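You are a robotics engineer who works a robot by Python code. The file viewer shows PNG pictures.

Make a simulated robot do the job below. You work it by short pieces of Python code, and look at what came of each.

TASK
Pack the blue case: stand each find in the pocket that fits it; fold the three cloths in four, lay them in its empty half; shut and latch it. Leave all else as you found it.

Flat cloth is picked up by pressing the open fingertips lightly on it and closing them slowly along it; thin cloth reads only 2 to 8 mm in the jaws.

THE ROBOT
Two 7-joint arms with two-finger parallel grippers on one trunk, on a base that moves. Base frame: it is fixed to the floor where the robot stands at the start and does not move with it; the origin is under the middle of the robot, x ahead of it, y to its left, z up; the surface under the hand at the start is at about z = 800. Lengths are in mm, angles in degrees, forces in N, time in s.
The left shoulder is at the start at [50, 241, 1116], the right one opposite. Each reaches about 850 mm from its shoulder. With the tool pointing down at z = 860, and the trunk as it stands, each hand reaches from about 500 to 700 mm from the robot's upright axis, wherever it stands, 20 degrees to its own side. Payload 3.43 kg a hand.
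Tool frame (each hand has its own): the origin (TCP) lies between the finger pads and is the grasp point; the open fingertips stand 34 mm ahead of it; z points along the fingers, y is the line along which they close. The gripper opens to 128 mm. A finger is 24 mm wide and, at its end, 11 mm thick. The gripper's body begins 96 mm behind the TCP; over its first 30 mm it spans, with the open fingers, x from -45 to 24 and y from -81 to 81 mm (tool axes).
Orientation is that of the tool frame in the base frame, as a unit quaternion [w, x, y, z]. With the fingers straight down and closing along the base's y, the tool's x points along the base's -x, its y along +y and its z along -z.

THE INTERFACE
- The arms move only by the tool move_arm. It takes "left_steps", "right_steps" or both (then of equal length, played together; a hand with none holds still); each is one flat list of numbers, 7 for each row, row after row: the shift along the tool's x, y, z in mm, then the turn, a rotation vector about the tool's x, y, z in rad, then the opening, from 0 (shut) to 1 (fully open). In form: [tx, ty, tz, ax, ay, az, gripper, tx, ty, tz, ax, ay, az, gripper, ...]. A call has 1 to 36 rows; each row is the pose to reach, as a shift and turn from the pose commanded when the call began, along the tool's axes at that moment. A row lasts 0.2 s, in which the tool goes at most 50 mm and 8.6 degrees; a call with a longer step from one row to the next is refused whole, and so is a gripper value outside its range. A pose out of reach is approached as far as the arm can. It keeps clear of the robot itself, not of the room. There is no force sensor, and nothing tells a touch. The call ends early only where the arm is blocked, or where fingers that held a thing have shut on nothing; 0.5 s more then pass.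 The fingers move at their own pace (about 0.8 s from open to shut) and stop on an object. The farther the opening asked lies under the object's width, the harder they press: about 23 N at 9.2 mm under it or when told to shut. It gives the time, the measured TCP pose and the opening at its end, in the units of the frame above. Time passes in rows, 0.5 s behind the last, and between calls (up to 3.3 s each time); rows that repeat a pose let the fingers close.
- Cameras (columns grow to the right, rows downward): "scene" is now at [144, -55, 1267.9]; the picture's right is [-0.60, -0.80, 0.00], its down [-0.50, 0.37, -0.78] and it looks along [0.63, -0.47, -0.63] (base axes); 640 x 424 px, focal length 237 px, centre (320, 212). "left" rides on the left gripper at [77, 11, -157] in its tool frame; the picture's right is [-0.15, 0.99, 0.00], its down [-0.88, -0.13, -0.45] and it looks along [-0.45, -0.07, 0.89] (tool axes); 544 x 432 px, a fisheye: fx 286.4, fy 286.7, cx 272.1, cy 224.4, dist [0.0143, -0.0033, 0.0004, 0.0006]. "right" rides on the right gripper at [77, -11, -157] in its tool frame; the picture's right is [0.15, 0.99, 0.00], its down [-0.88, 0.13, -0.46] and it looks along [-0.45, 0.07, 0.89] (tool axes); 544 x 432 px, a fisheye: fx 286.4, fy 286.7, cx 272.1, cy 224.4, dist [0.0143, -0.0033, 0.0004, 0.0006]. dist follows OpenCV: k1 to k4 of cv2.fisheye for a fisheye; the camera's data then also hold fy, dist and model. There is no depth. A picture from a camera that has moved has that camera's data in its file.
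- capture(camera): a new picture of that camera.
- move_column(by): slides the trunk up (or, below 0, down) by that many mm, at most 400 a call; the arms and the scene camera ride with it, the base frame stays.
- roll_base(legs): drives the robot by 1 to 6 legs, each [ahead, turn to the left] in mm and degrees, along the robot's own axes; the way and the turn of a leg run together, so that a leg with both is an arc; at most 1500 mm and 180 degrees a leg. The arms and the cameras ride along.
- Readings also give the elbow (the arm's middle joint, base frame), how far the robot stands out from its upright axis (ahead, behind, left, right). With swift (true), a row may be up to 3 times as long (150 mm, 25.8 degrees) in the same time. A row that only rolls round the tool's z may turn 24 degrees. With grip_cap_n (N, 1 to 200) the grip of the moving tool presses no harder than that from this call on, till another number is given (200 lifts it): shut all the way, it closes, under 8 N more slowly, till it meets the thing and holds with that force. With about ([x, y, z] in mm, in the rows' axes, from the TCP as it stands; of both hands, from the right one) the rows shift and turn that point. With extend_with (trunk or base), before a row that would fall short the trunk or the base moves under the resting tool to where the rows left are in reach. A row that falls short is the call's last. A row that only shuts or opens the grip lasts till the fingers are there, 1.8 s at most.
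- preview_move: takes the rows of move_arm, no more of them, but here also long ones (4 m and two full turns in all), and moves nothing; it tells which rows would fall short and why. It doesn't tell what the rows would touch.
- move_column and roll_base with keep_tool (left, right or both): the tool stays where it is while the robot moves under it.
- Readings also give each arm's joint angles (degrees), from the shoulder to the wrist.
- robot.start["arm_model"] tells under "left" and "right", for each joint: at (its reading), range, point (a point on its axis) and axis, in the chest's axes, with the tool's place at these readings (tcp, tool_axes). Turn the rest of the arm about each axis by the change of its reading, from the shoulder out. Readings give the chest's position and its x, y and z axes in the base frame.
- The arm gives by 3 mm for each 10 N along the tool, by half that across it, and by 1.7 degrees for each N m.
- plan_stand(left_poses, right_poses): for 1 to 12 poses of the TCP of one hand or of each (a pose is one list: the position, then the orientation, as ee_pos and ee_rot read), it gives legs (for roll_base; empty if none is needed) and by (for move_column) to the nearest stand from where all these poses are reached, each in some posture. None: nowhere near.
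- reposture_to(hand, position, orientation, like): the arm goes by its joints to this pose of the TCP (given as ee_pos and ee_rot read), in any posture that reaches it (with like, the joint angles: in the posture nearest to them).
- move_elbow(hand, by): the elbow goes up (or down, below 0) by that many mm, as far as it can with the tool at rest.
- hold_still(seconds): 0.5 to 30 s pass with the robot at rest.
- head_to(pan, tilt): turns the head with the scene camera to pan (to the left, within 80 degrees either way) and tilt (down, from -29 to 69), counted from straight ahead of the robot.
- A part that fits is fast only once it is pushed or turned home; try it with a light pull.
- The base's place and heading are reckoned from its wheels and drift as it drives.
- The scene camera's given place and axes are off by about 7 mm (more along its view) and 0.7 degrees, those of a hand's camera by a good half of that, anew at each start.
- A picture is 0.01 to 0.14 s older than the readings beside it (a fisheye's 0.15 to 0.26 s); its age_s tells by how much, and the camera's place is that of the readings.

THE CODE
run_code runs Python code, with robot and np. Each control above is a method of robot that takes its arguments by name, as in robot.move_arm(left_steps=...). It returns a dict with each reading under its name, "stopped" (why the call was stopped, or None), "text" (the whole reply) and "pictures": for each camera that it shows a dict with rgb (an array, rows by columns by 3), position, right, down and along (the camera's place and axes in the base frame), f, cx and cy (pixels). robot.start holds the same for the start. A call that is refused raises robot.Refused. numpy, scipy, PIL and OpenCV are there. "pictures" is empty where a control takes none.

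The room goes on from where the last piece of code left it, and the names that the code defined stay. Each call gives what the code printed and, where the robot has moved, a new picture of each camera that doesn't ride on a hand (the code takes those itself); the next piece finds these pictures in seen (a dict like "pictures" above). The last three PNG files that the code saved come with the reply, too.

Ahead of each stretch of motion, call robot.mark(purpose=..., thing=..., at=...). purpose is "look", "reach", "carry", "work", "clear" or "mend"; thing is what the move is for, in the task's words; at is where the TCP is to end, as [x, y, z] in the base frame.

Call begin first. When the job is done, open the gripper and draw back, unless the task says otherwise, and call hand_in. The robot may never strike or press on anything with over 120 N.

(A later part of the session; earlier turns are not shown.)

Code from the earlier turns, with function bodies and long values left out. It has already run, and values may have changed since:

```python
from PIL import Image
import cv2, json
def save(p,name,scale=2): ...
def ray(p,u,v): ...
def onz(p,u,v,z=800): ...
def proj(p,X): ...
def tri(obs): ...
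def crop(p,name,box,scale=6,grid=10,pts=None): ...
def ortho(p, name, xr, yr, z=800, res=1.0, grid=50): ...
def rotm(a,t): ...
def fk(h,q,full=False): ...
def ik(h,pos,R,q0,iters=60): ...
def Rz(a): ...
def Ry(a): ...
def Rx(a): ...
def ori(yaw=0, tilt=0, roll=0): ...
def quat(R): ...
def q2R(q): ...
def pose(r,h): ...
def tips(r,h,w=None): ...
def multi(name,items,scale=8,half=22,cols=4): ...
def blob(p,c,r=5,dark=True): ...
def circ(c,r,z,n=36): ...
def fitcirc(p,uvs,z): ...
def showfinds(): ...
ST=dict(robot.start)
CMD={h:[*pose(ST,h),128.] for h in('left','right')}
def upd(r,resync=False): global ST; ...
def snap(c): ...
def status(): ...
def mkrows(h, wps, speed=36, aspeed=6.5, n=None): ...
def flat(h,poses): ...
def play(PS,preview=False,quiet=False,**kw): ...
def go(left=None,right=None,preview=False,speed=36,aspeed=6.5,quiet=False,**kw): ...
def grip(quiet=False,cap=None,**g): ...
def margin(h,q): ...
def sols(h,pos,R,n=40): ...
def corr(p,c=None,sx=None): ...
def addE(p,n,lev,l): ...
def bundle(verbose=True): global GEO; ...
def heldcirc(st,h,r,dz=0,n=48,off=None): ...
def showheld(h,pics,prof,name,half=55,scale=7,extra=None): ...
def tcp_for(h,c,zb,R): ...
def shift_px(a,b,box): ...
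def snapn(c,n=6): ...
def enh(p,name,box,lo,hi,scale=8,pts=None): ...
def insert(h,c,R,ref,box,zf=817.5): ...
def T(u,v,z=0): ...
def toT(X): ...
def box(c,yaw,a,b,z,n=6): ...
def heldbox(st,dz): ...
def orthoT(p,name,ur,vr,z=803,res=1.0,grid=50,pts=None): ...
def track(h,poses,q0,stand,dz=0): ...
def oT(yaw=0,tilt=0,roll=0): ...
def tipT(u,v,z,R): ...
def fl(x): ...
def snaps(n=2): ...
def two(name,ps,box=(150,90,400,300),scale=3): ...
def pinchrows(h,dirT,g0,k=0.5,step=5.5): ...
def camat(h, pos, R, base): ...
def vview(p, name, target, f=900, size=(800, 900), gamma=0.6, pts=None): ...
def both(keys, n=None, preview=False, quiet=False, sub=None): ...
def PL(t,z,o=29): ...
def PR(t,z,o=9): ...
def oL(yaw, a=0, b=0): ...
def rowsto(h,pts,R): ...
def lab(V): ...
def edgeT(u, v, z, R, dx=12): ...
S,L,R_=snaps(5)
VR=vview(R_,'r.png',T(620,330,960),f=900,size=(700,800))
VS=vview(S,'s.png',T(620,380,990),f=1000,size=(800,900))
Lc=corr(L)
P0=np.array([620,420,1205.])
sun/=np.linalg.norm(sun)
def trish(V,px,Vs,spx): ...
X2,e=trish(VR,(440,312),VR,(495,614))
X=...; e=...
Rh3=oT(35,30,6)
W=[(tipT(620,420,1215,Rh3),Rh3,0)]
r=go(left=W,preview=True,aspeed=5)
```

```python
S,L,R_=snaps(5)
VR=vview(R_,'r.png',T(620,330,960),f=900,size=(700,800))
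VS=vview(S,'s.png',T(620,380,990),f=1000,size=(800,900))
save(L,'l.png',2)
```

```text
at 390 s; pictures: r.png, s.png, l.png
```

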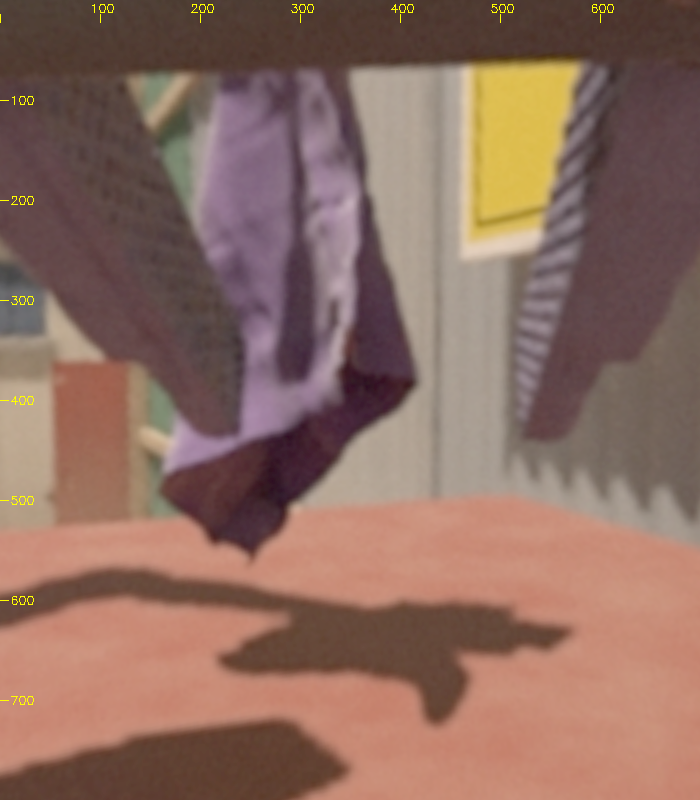

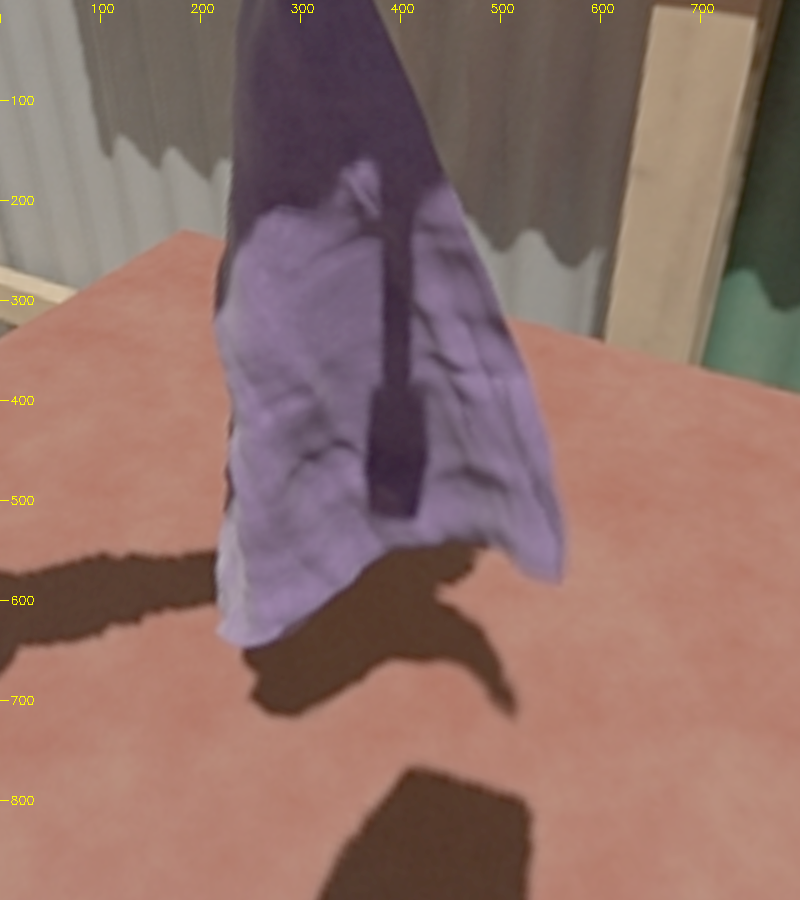

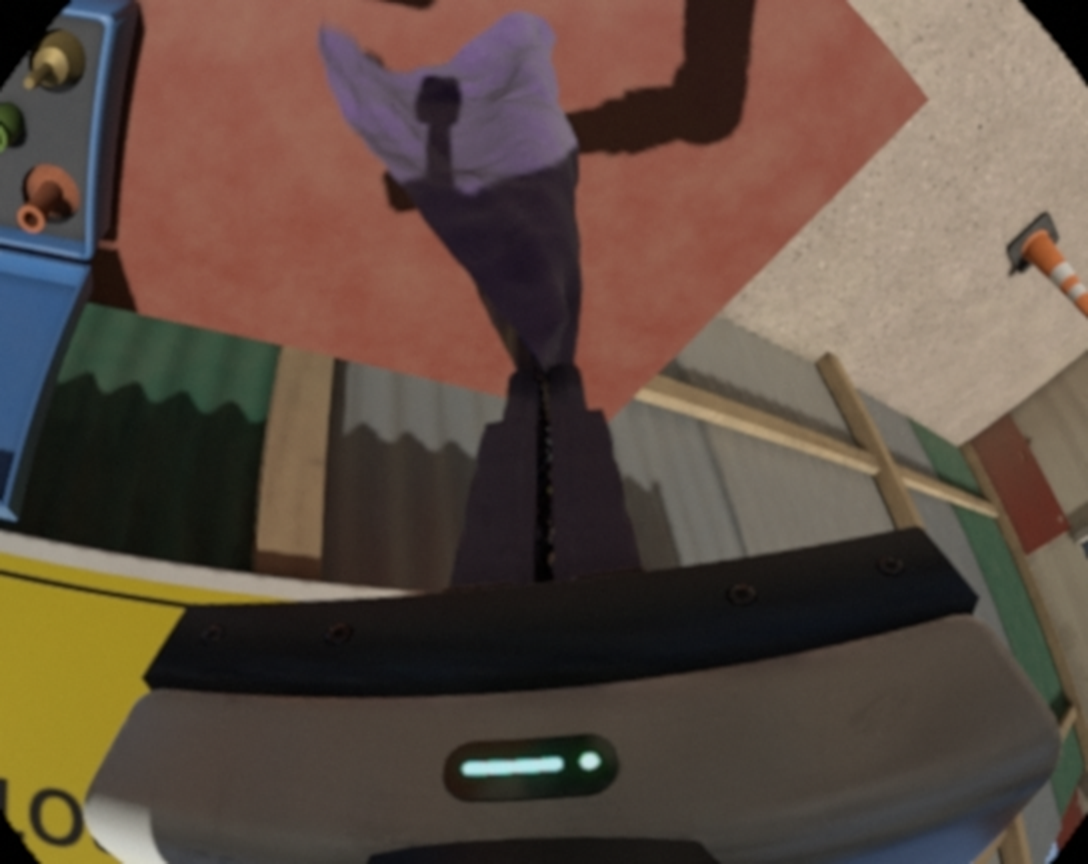

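```python
Lc=corr(L);P0=np.array([620,420,1215.])
X,e=tri([(VS,560,583),(Lc,161,9),(VR,335,405)]);print('corner',toT(X).round(0),e,np.linalg.norm(toT(X)-P0))
X,e=trish(VS,(560,583),VS,(515,718));print('by shadow',toT(X).round(0),e)
X,e=tri([(VS,560,583),(Lc,161,9)]);print('S+L',toT(X).round(0),e,proj(VR,X))
for a,b in [((525,578),(166,14)),((487,547),(190,33)),((400,547),(222,31)),((565,520),(161,25)),((545,420),(174,62)),((505,320),(198,92))]:
    X,e=tri([(VS,*a),(Lc,*b)]);print(a,b,toT(X).round(0),e,proj(VR,X).round(0))
VR3=vview(R_,'r.png',T(620,320,990),f=1900,size=(800,800),gamma=0.8)
orthoT(S,'s.png',(560,860),(280,620),802,0.4,grid=20)
```

```text
corner [599. 293. 963.] [4.2, 2.6, 2.6] 283.0867867485843
by shadow [581. 289. 986.] 1.9037370861694243
S+L [594. 292. 974.] [0.5, 0.5] [326.07 372.77]
(525, 578) (166, 14) [597. 303. 969.] [4.8, 4.8] [324. 384.]
(487, 547) (190, 33) [620. 337. 950.] [1.6, 1.6] [345. 420.]
(400, 547) (222, 31) [603. 374. 948.] [3.3, 3.3] [284. 420.]
(565, 520) (161, 25) [608. 299. 993.] [0.9, 0.9] [352. 326.]
(545, 420) (174, 62) [ 644.  328. 1009.] [4.3, 4.3] [401. 293.]
(505, 320) (198, 92) [ 659.  361. 1041.] [9.5, 9.5] [398. 232.]
at 390 s; pictures: r.png, s.png
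```

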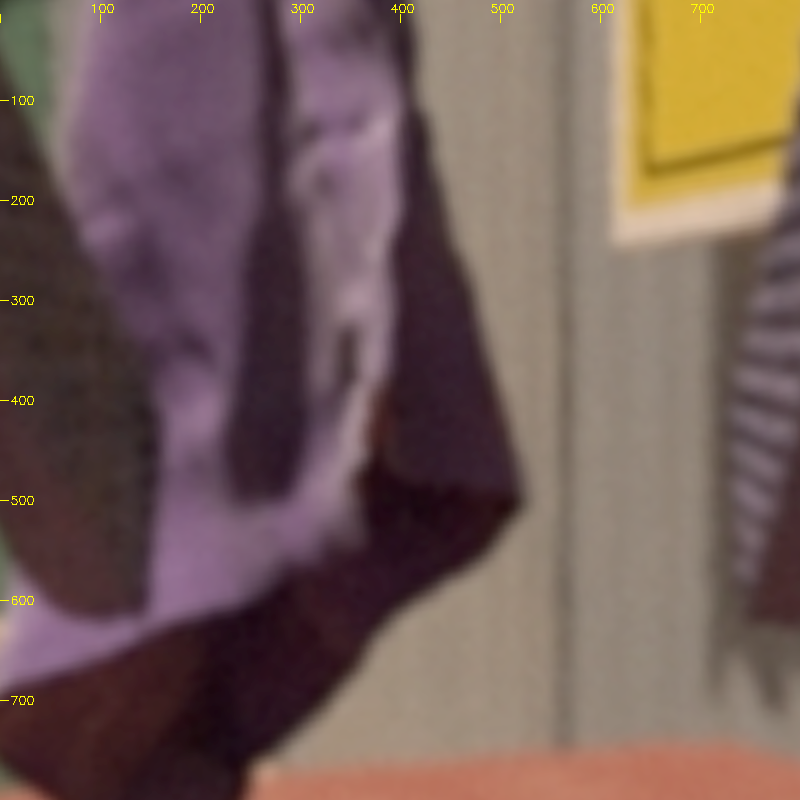

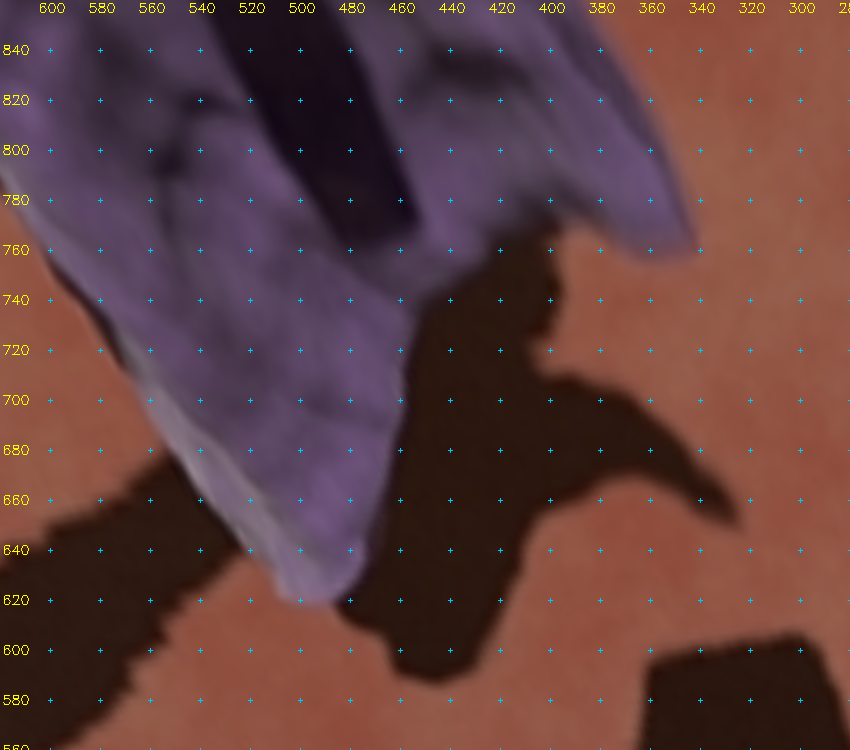

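```python
Rg=oT(58,72);pg=tipT(618,323,969,Rg);pp=pg-70*Rg[:,2]
r=go(right=[(pp,Rg,48),(pg,Rg,44)],preview=True)
if 'every row' in r['text']:
    robot.mark(purpose='reach',thing='purple cloth',at=fl(pg))
    go(right=[(pp,Rg,48)])
    S,L,R_=snaps(5)
    crop(R_,'r.png',(170,80,400,310),4,20,pts=proj(corr(R_),np.array([T(596,292,968),T(620,337,950),T(608,299,993),T(618,323,969)])))
    VS3=vview(S,'s.png',T(600,300,975),f=1800,size=(800,700),gamma=0.8)
```

```text
6 rows; every row is in reach
left [ 667.5  301.5 1244.5] err [0.41 0.08 0.22] ang 0.2 w 2.2 q [157.8, 24.5, -119.9, 88.2, 117.3, -103.6, 83.5] elb [430.0, 485.0, 1380.0]
right [ 596.7  142.9 1001.5] err [-0.6   0.41  0.36] ang 0.2 w 47.2 q [75.0, 44.4, -85.0, 137.7, 23.9, -39.1, 59.0] elb [384.0, -319.0, 1057.0]
t 391.7 base [194.9, 172.5, -11.0] chest [196.3, 170.3, 1116.0] stopped None
at 392 s; pictures: scene, r.png, s.png
```

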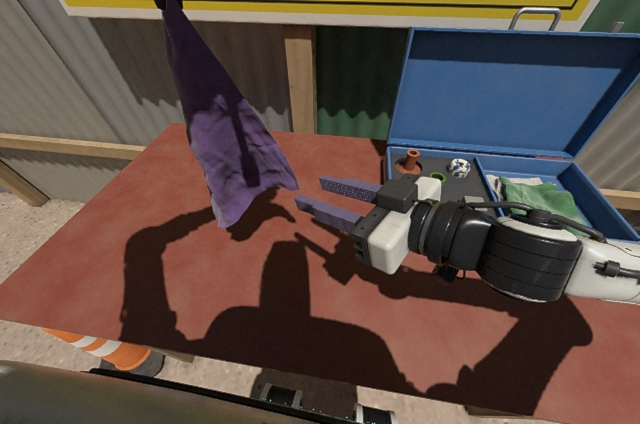

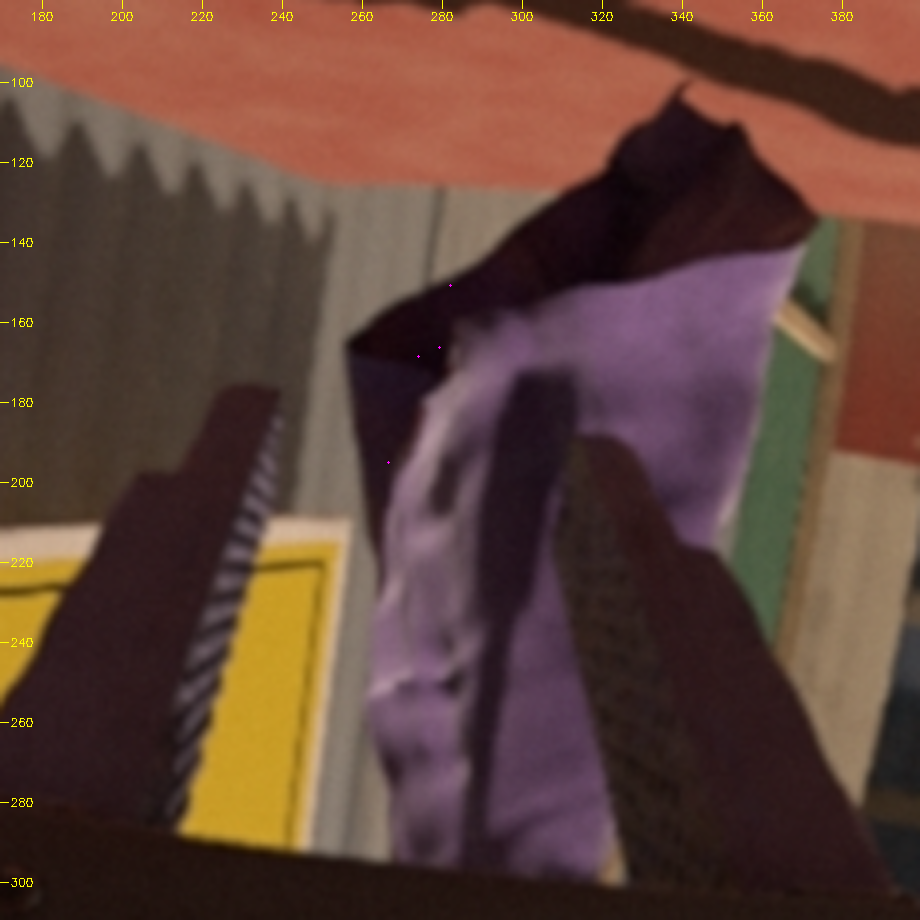

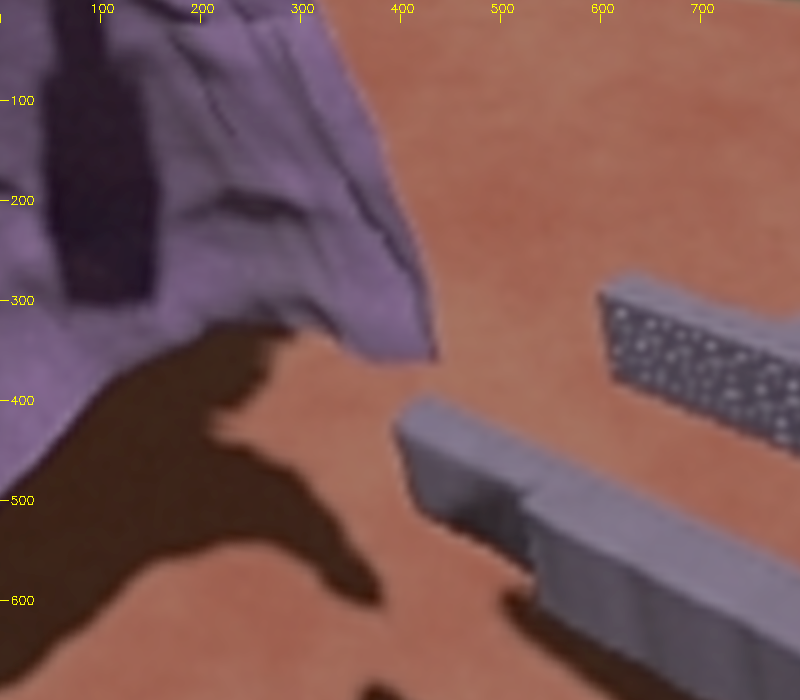

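```python
X,e=tri([(corr(R_),283,160),(VS3,435,362)]);c=toT(X);print(c.round(0),e)
tip=c+np.array([np.cos(np.radians(56)),np.sin(np.radians(56)),0])*35+[0,0,3]
print(tip)
if np.linalg.norm(tip-[618,323,969])<22:
    pg=tipT(*tip,Rg)
    go(right=[(pg-35*Rg[:,2],Rg,46,24),(pg,Rg,40,16)],quiet=True)
    play({'right':[(pg,Rg,0)]})
    S,L,R_=snaps(5)
    crop(R_,'r.png',(190,110,380,310),4,20)
    VS3=vview(S,'s.png',T(600,300,975),f=1800,size=(800,700),gamma=0.8)
```

```text
[600. 295. 966.] [5.8, 5.8]
[619.65 323.7  968.84]
left [ 667.5  301.6 1244.6] err [0.41 0.18 0.32] ang 0.2 w 2.2 q [157.8, 24.5, -119.9, 88.2, 117.3, -103.6, 83.5] elb [430.0, 485.0, 1380.0]
right [643.1 192.4 979.3] err [-0.05 -0.37 -0.04] ang 0.2 w 1.8 q [72.3, 31.5, -85.5, 124.7, 21.1, -39.0, 57.9] elb [428.0, -269.0, 1034.0]
t 394.5 base [194.9, 172.5, -11.0] chest [196.3, 170.3, 1116.0] stopped None
at 396 s; pictures: scene, r.png, s.png
```

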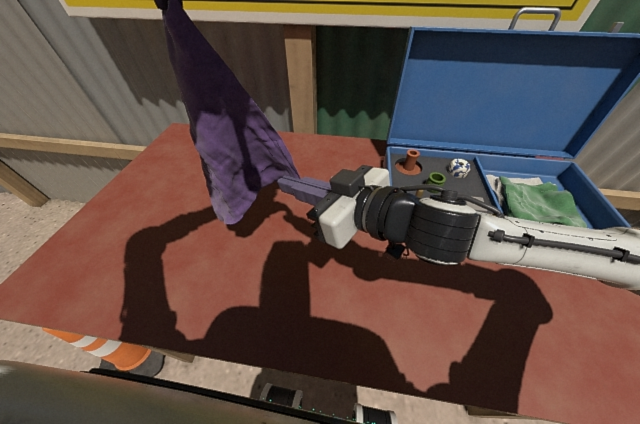

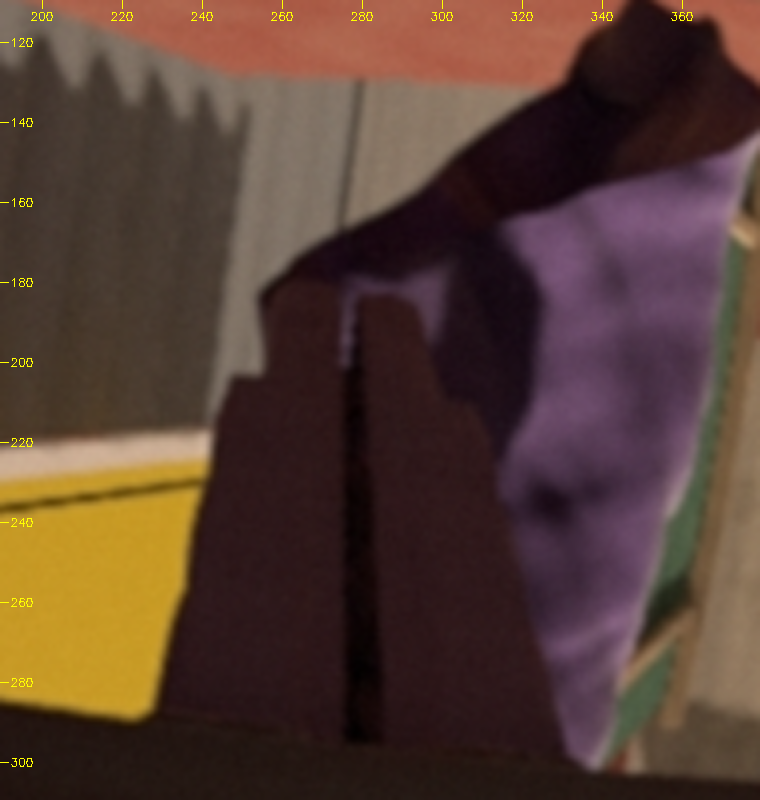

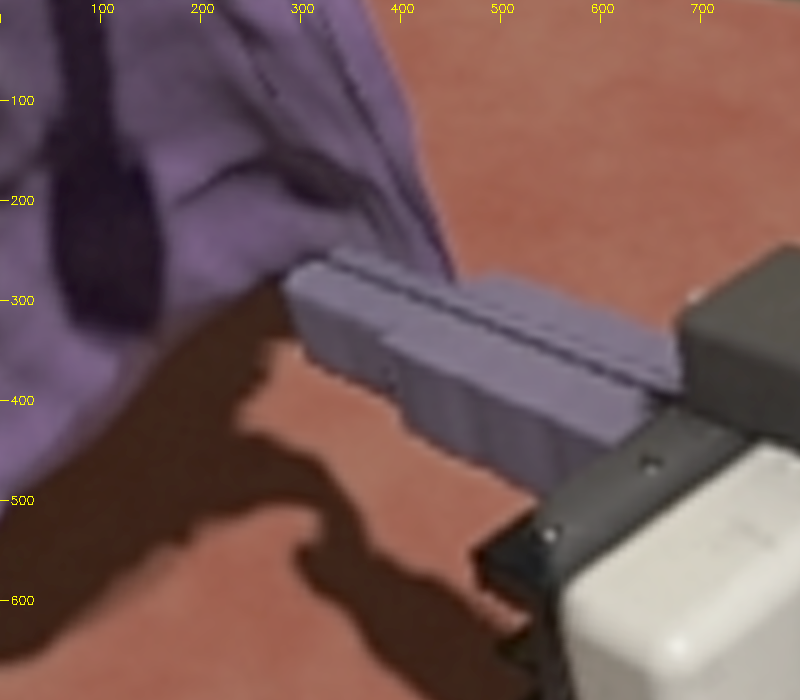

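```python
S,L,R_=snaps(10)
crop(L,'l.png',(110,0,260,120),7,20)
VS3=vview(S,'s.png',T(615,315,980),f=3200,size=(800,700),gamma=0.8)
im=R_['rgb'][130:260,220:340].astype(float);im=(255*(im/150).clip(0,1)**0.6).astype(np.uint8)
Image.fromarray(cv2.resize(im,None,fx=7,fy=7,interpolation=cv2.INTER_CUBIC)).save('r.png')
```

```text
at 396 s; pictures: l.png, s.png, r.png
```

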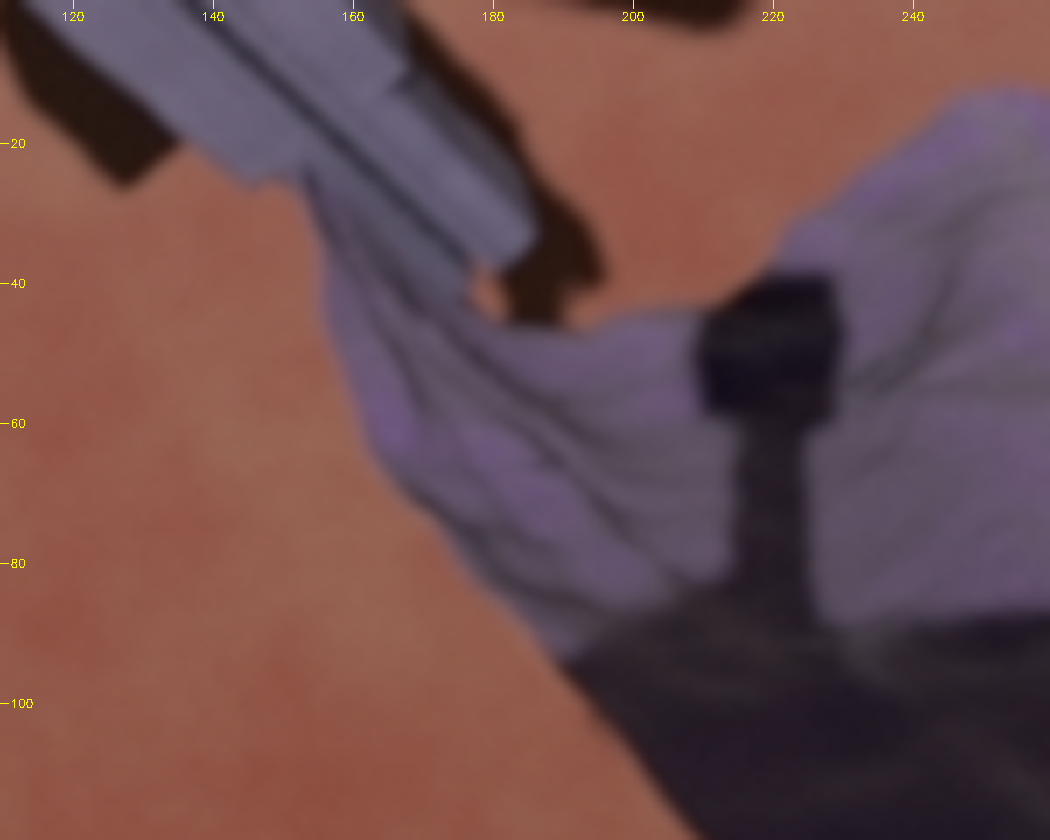

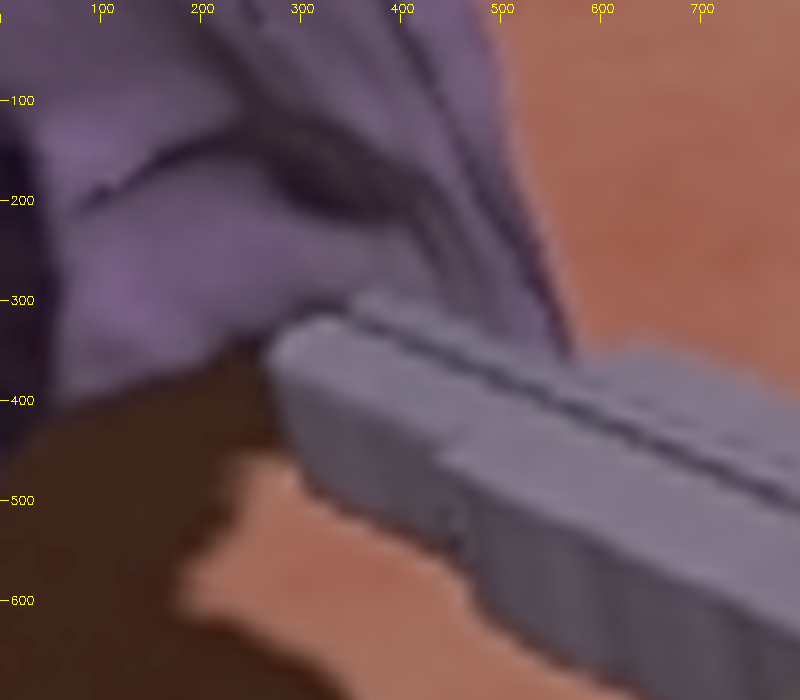

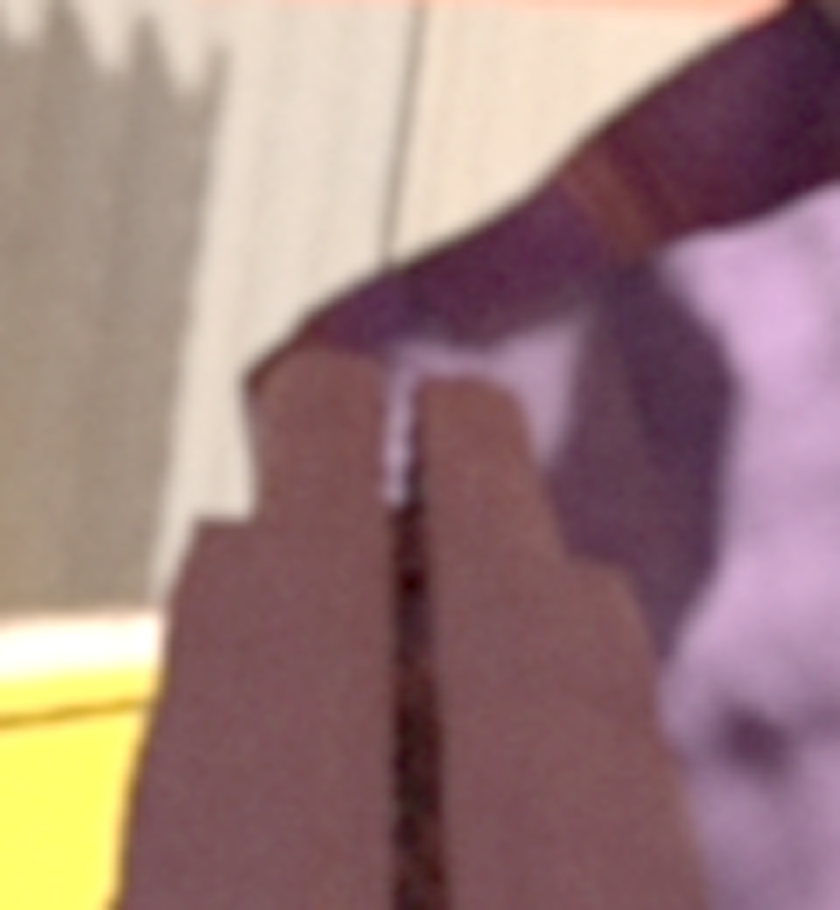

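```python
Rg=oT(48,72);pp2=tipT(574,268,984,Rg)
robot.mark(purpose='mend',thing='purple cloth',at=fl(pp2))
go(right=[(CMD['right'][0]-45*CMD['right'][1][:,2],None,10,24),(pp2,Rg,62,14)])
```

```text
left [ 667.5  301.7 1244.5] err [0.41 0.28 0.22] ang 0.2 w 2.2 q [157.8, 24.5, -119.9, 88.3, 117.3, -103.6, 83.6] elb [430.0, 485.0, 1380.0]
right [584.8 149.4 994.4] err [-0.25 -0.06 -0.11] ang 0.2 w 61.6 q [67.5, 36.4, -82.7, 142.9, 11.6, -60.6, 66.5] elb [405.0, -287.0, 1019.0]
t 397.3 base [194.9, 172.6, -11.0] chest [196.3, 170.4, 1116.2] stopped None
at 397 s; pictures: scene
```

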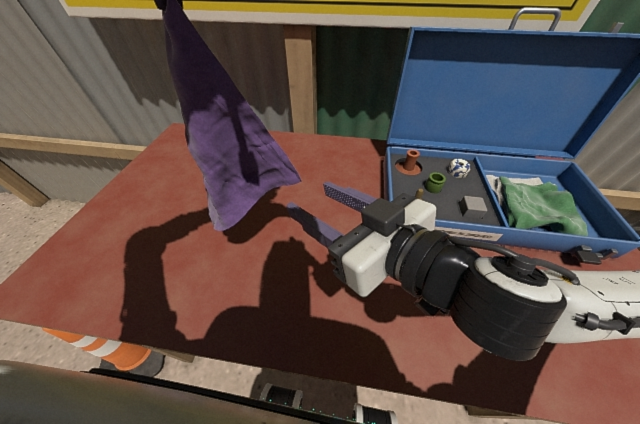

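```python
S,L,R_=snaps(10)
crop(L,'l.png',(110,0,260,120),7,20)
VS3=vview(S,'s.png',T(610,305,980),f=2800,size=(800,700),gamma=0.8)
crop(R_,'r.png',(190,100,380,300),5,20)
```

```text
at 400 s; pictures: l.png, s.png, r.png
```

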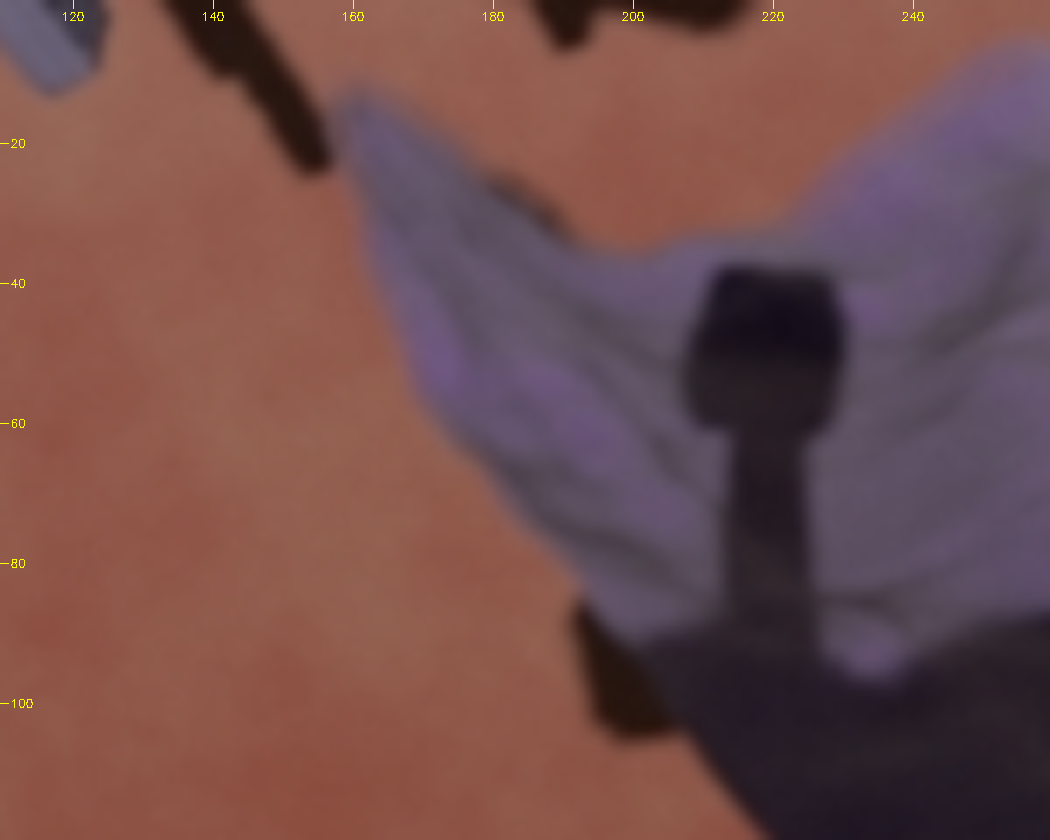

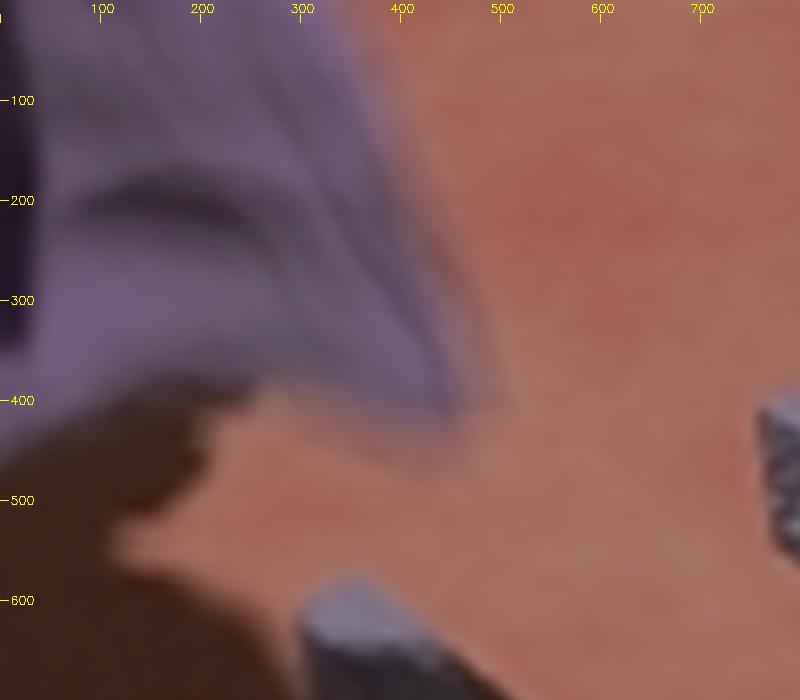

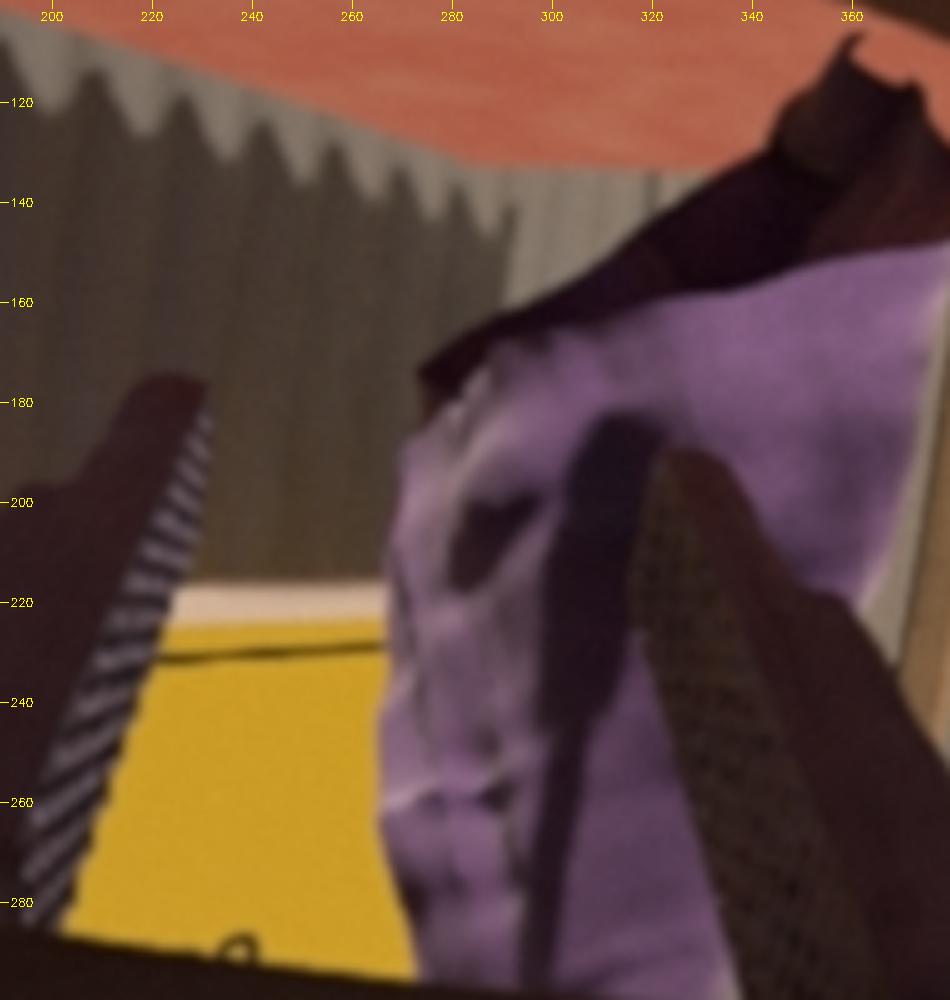

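```python
def tipof(p,box,key):
    # extreme purple pixel in box, along direction key
    x0,y0,x1,y1=box;im=cv2.resize(p['rgb'][y0:y1,x0:x1],None,fx=4,fy=4,interpolation=cv2.INTER_CUBIC).astype(float)
    m=(im[...,2]>im[...,0]*0.86)
    ys,xs=np.nonzero(m);i=np.argmax(xs*key[0]+ys*key[1]);return (x0+(xs[i]+.5)/4-.5,y0+(ys[i]+.5)/4-.5)
for i in range(5):
    s=snap('scene');l=snap('left')
    a=tipof(s,(275,165,312,198),(1,0.6));b=tipof(l,(148,2,185,40),(-0.6,-1))
    X,e=tri([(corr(s),*a),(corr(l),*b)]);print(np.round(a,1),np.round(b,1),toT(X).round(0),e,proj(corr(R_),X).round(0))
S,L,R_=snaps(2)
crop(R_,'r.png',(190,100,380,300),5,20,pts=[proj(corr(R_),X)])
# how well do the two cameras place the right fingertips?
p,R=pose(ST,'right')[:2];f1=p+R@np.array([0,-30.8-5.5,34]);f2=p+R@np.array([0,30.8+5.5,34])
crop(L,'l.png',(90,0,220,80),7,20,pts=proj(corr(L),np.array([f1,f2,X])))
crop(S,'s.png',(265,160,345,225),10,20,pts=proj(corr(S),np.array([f1,f2,X])))
```

```text
[298.1 187.9] [157.9  14.4] [600. 291. 977.] [0.8, 0.8] [269. 186.]
[297.9 188.4] [158.1  14.1] [600. 291. 976.] [1.0, 1.0] [270. 185.]
[297.9 188.4] [158.1  14.1] [600. 291. 976.] [1.0, 1.0] [270. 185.]
[297.9 188.4] [158.4  14.1] [600. 292. 976.] [0.8, 0.8] [270. 185.]
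[297.9 188.4] [157.9  14.1] [600. 291. 976.] [1.1, 1.1] [269. 185.]
at 400 s; pictures: r.png, l.png, s.png
```

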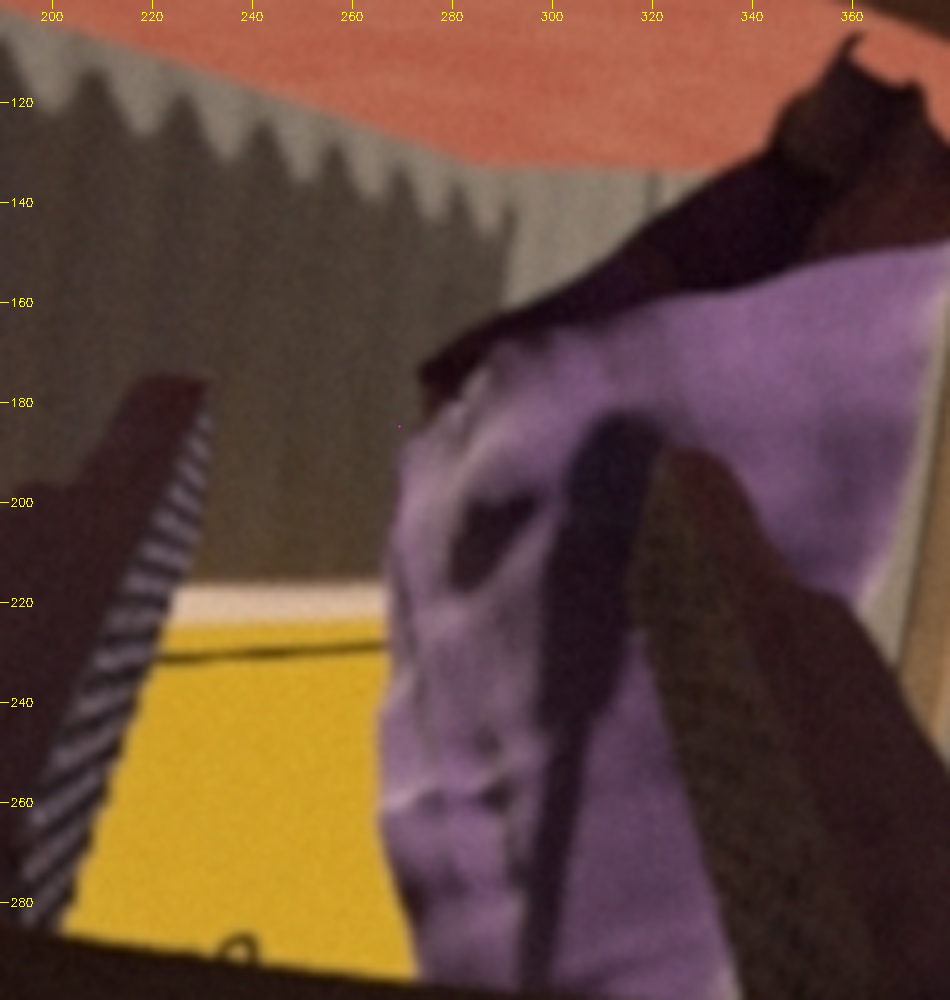

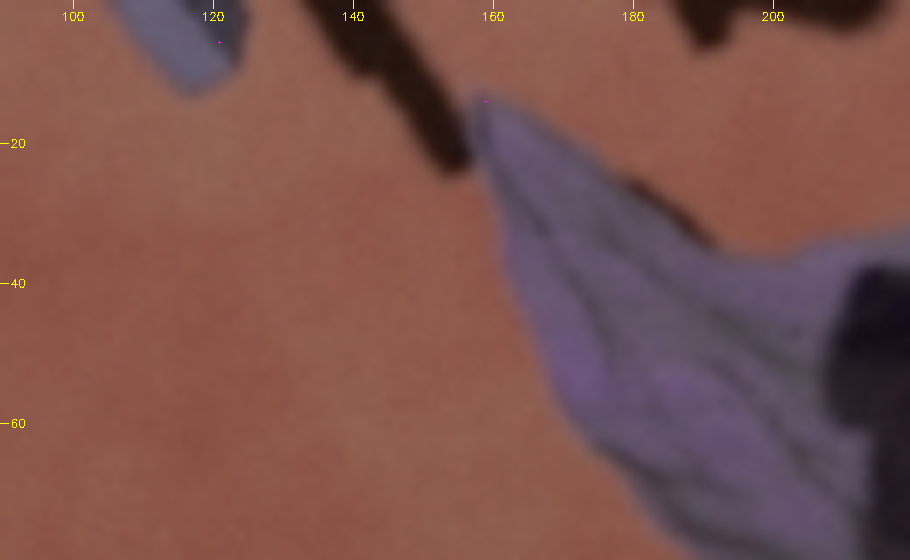

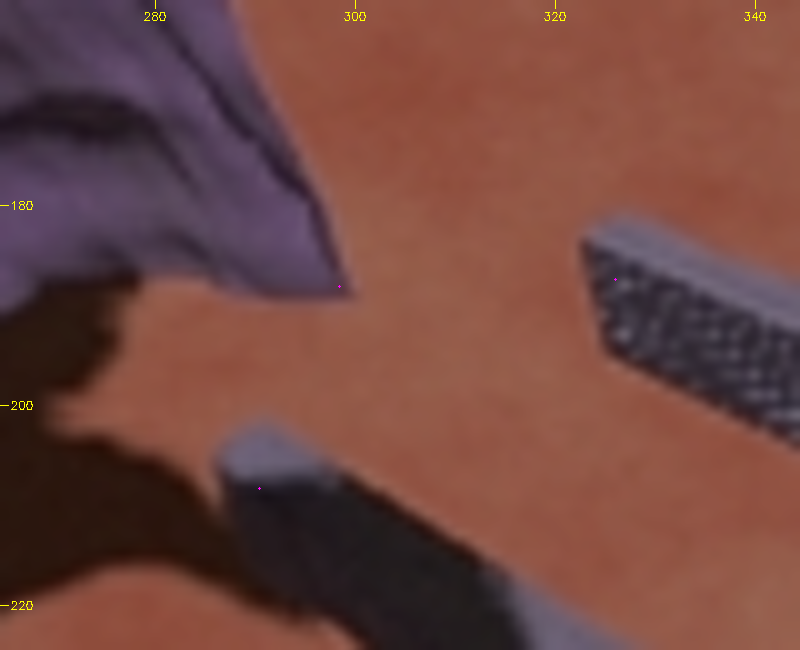

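```python
Rg=oT(50,72);pg=tipT(623,319,971,Rg)
go(right=[(pg,Rg,62,16)])
S,L,R_=snaps(2)
crop(R_,'r.png',(190,100,380,300),4,20)
crop(L,'l.png',(100,0,240,100),6,20)
```

```text
left [ 667.5  301.4 1244.3] err [ 0.41 -0.02  0.02] ang 0.2 w 2.2 q [157.8, 24.5, -119.8, 88.1, 117.3, -103.6, 83.5] elb [430.0, 485.1, 1379.0]
right [642.5 190.7 981.2] err [-0.02 -0.1  -0.31] ang 0.2 w 61.6 q [69.3, 27.7, -83.7, 127.7, 13.7, -52.6, 64.0] elb [436.0, -251.0, 1017.0]
t 401.9 base [194.9, 172.5, -11.0] chest [196.3, 170.3, 1115.3] stopped None
at 402 s; pictures: scene, r.png, l.png
```

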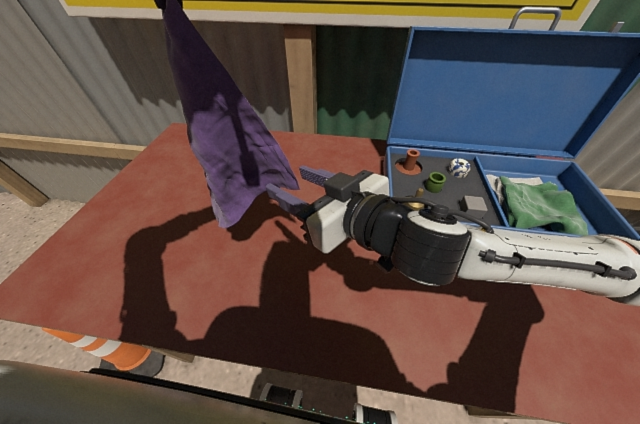

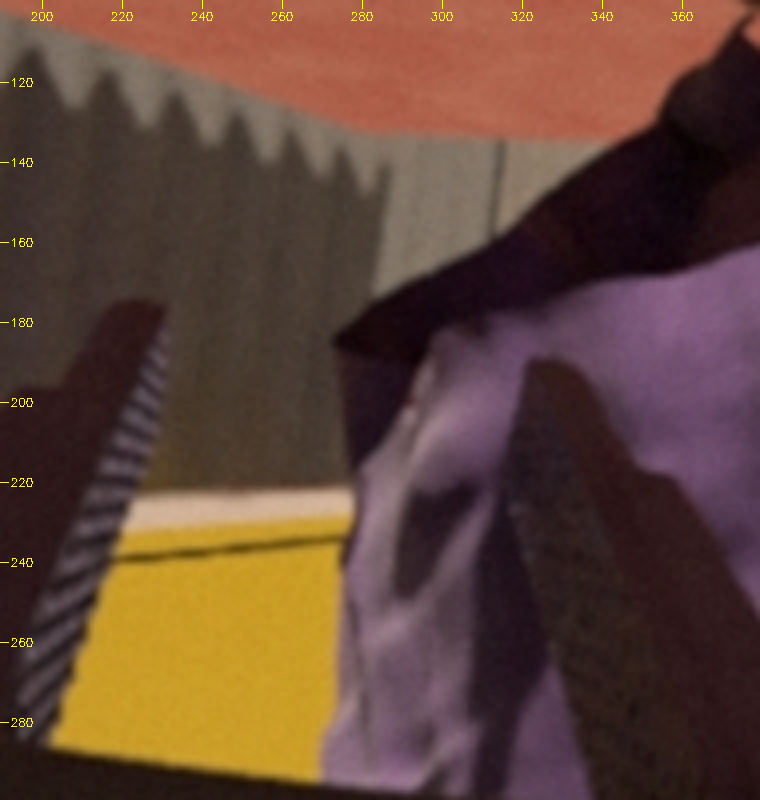

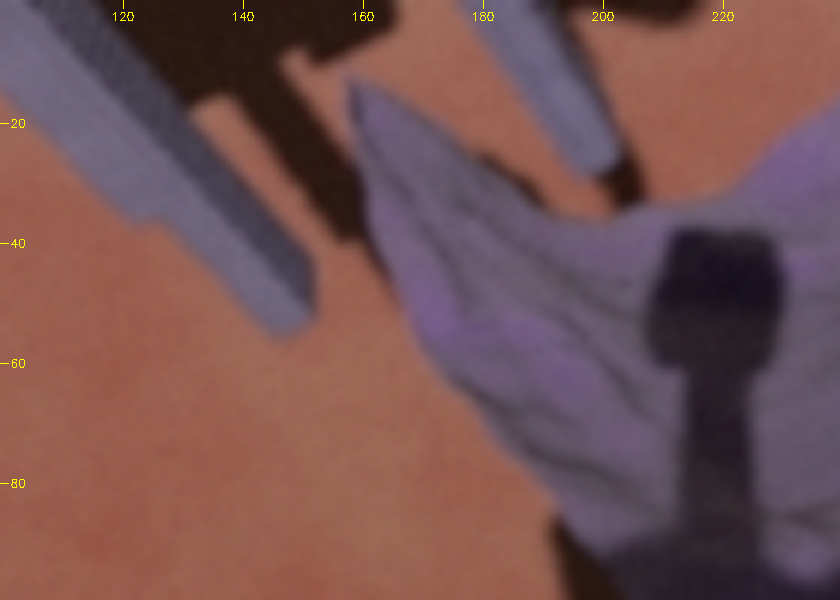

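```python
n=8
play({'right':[(pg+Rg[:,2]*0.6*i+Rg[:,1]*0.4*i,Rg,62*(1-i/n)) for i in range(1,n+1)]+[(pg+Rg[:,2]*0.6*n+Rg[:,1]*0.4*n,Rg,0)]})
S,L,R_=snaps(3)
crop(R_,'r.png',(190,100,380,300),4,20)
crop(L,'l.png',(100,0,240,100),6,20)
VS3=vview(S,'s.png',T(615,315,980),f=2800,size=(800,600),gamma=0.8)
```

```text
left [ 667.5  301.5 1244.3] err [0.41 0.08 0.02] ang 0.2 w 2.2 q [157.8, 24.5, -119.8, 88.1, 117.3, -103.6, 83.5] elb [430.0, 485.1, 1379.0]
right [643.5 195.7 980. ] err [-0.41 -0.5  -0.02] ang 0.2 w 1.8 q [69.1, 26.7, -83.7, 127.1, 13.3, -53.0, 64.1] elb [439.0, -246.0, 1015.0]
t 404.6 base [194.9, 172.5, -11.0] chest [196.3, 170.3, 1115.3] stopped None
at 406 s; pictures: scene, r.png, l.png, s.png
```

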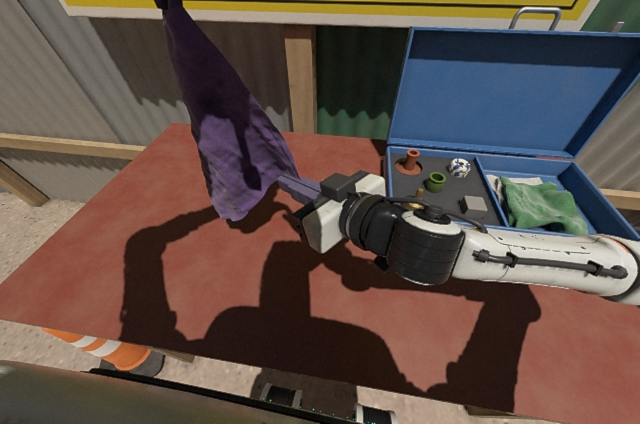

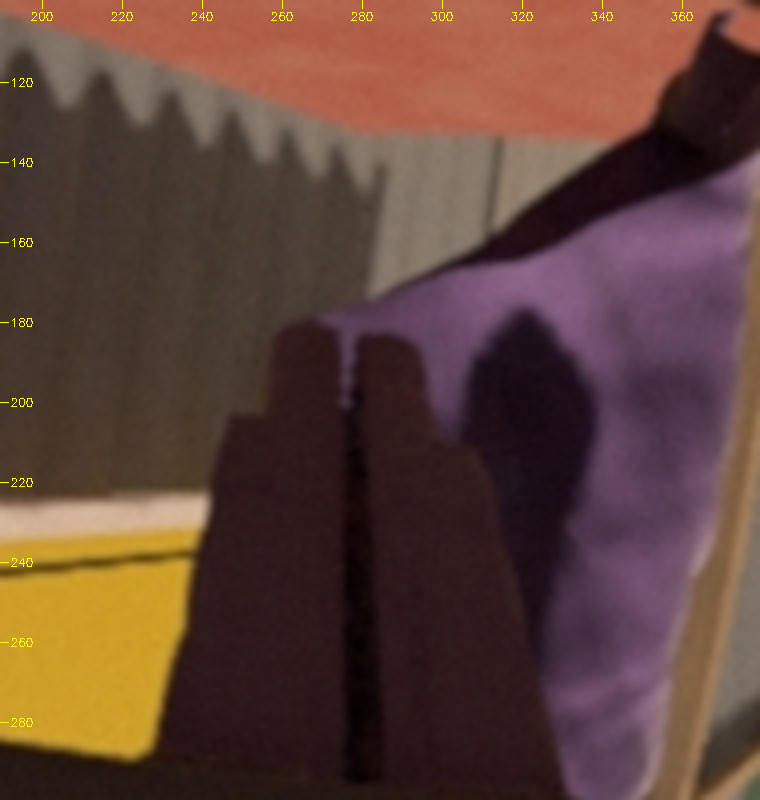

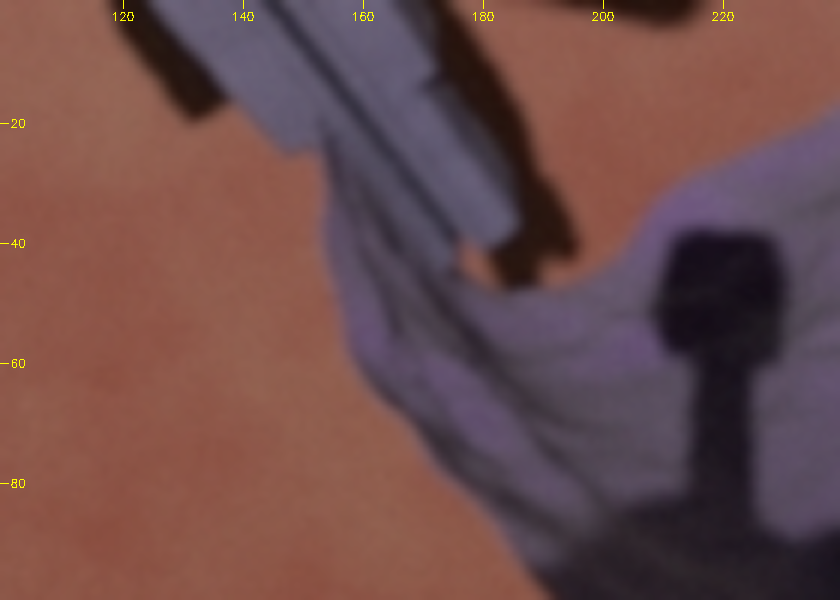

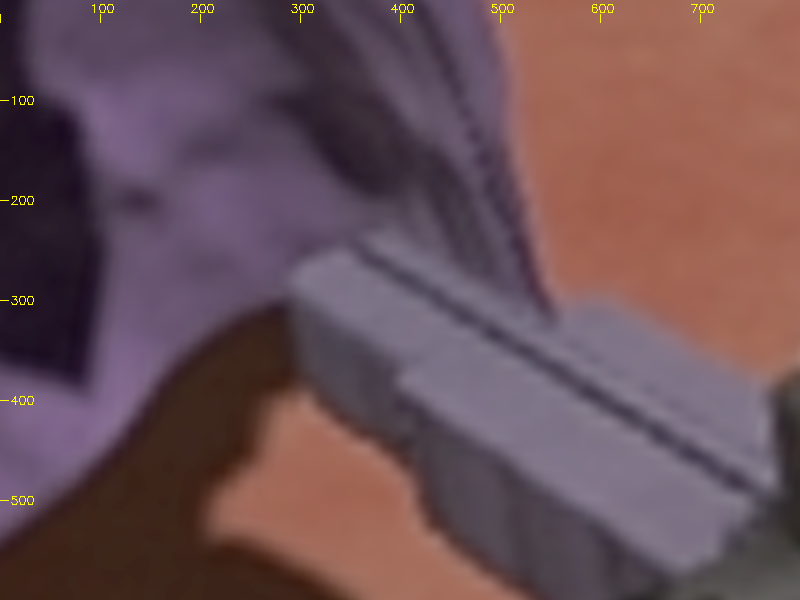

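```python
p,R,_=CMD['right']
go(right=[(p+T(-6,-32,24),R,0,14)])
S,L,R_=snaps(3)
crop(L,'l.png',(90,0,240,110),6,20)
VS3=vview(S,'s.png',T(615,300,990),f=2400,size=(800,600),gamma=0.8)
```

```text
left [ 667.4  301.4 1244.3] err [ 0.31 -0.02  0.02] ang 0.2 w 2.2 q [157.8, 24.5, -119.8, 88.2, 117.3, -103.6, 83.5] elb [430.0, 485.1, 1379.0]
right [ 631.6  165.3 1003.7] err [-1.11 -0.33 -0.32] ang 0.3 w 1.8 q [73.0, 33.3, -82.5, 132.6, 18.7, -52.3, 64.0] elb [424.0, -277.0, 1039.1]
t 406.5 base [194.9, 172.5, -11.0] chest [196.3, 170.2, 1115.5] stopped None
at 407 s; pictures: scene, l.png, s.png
```

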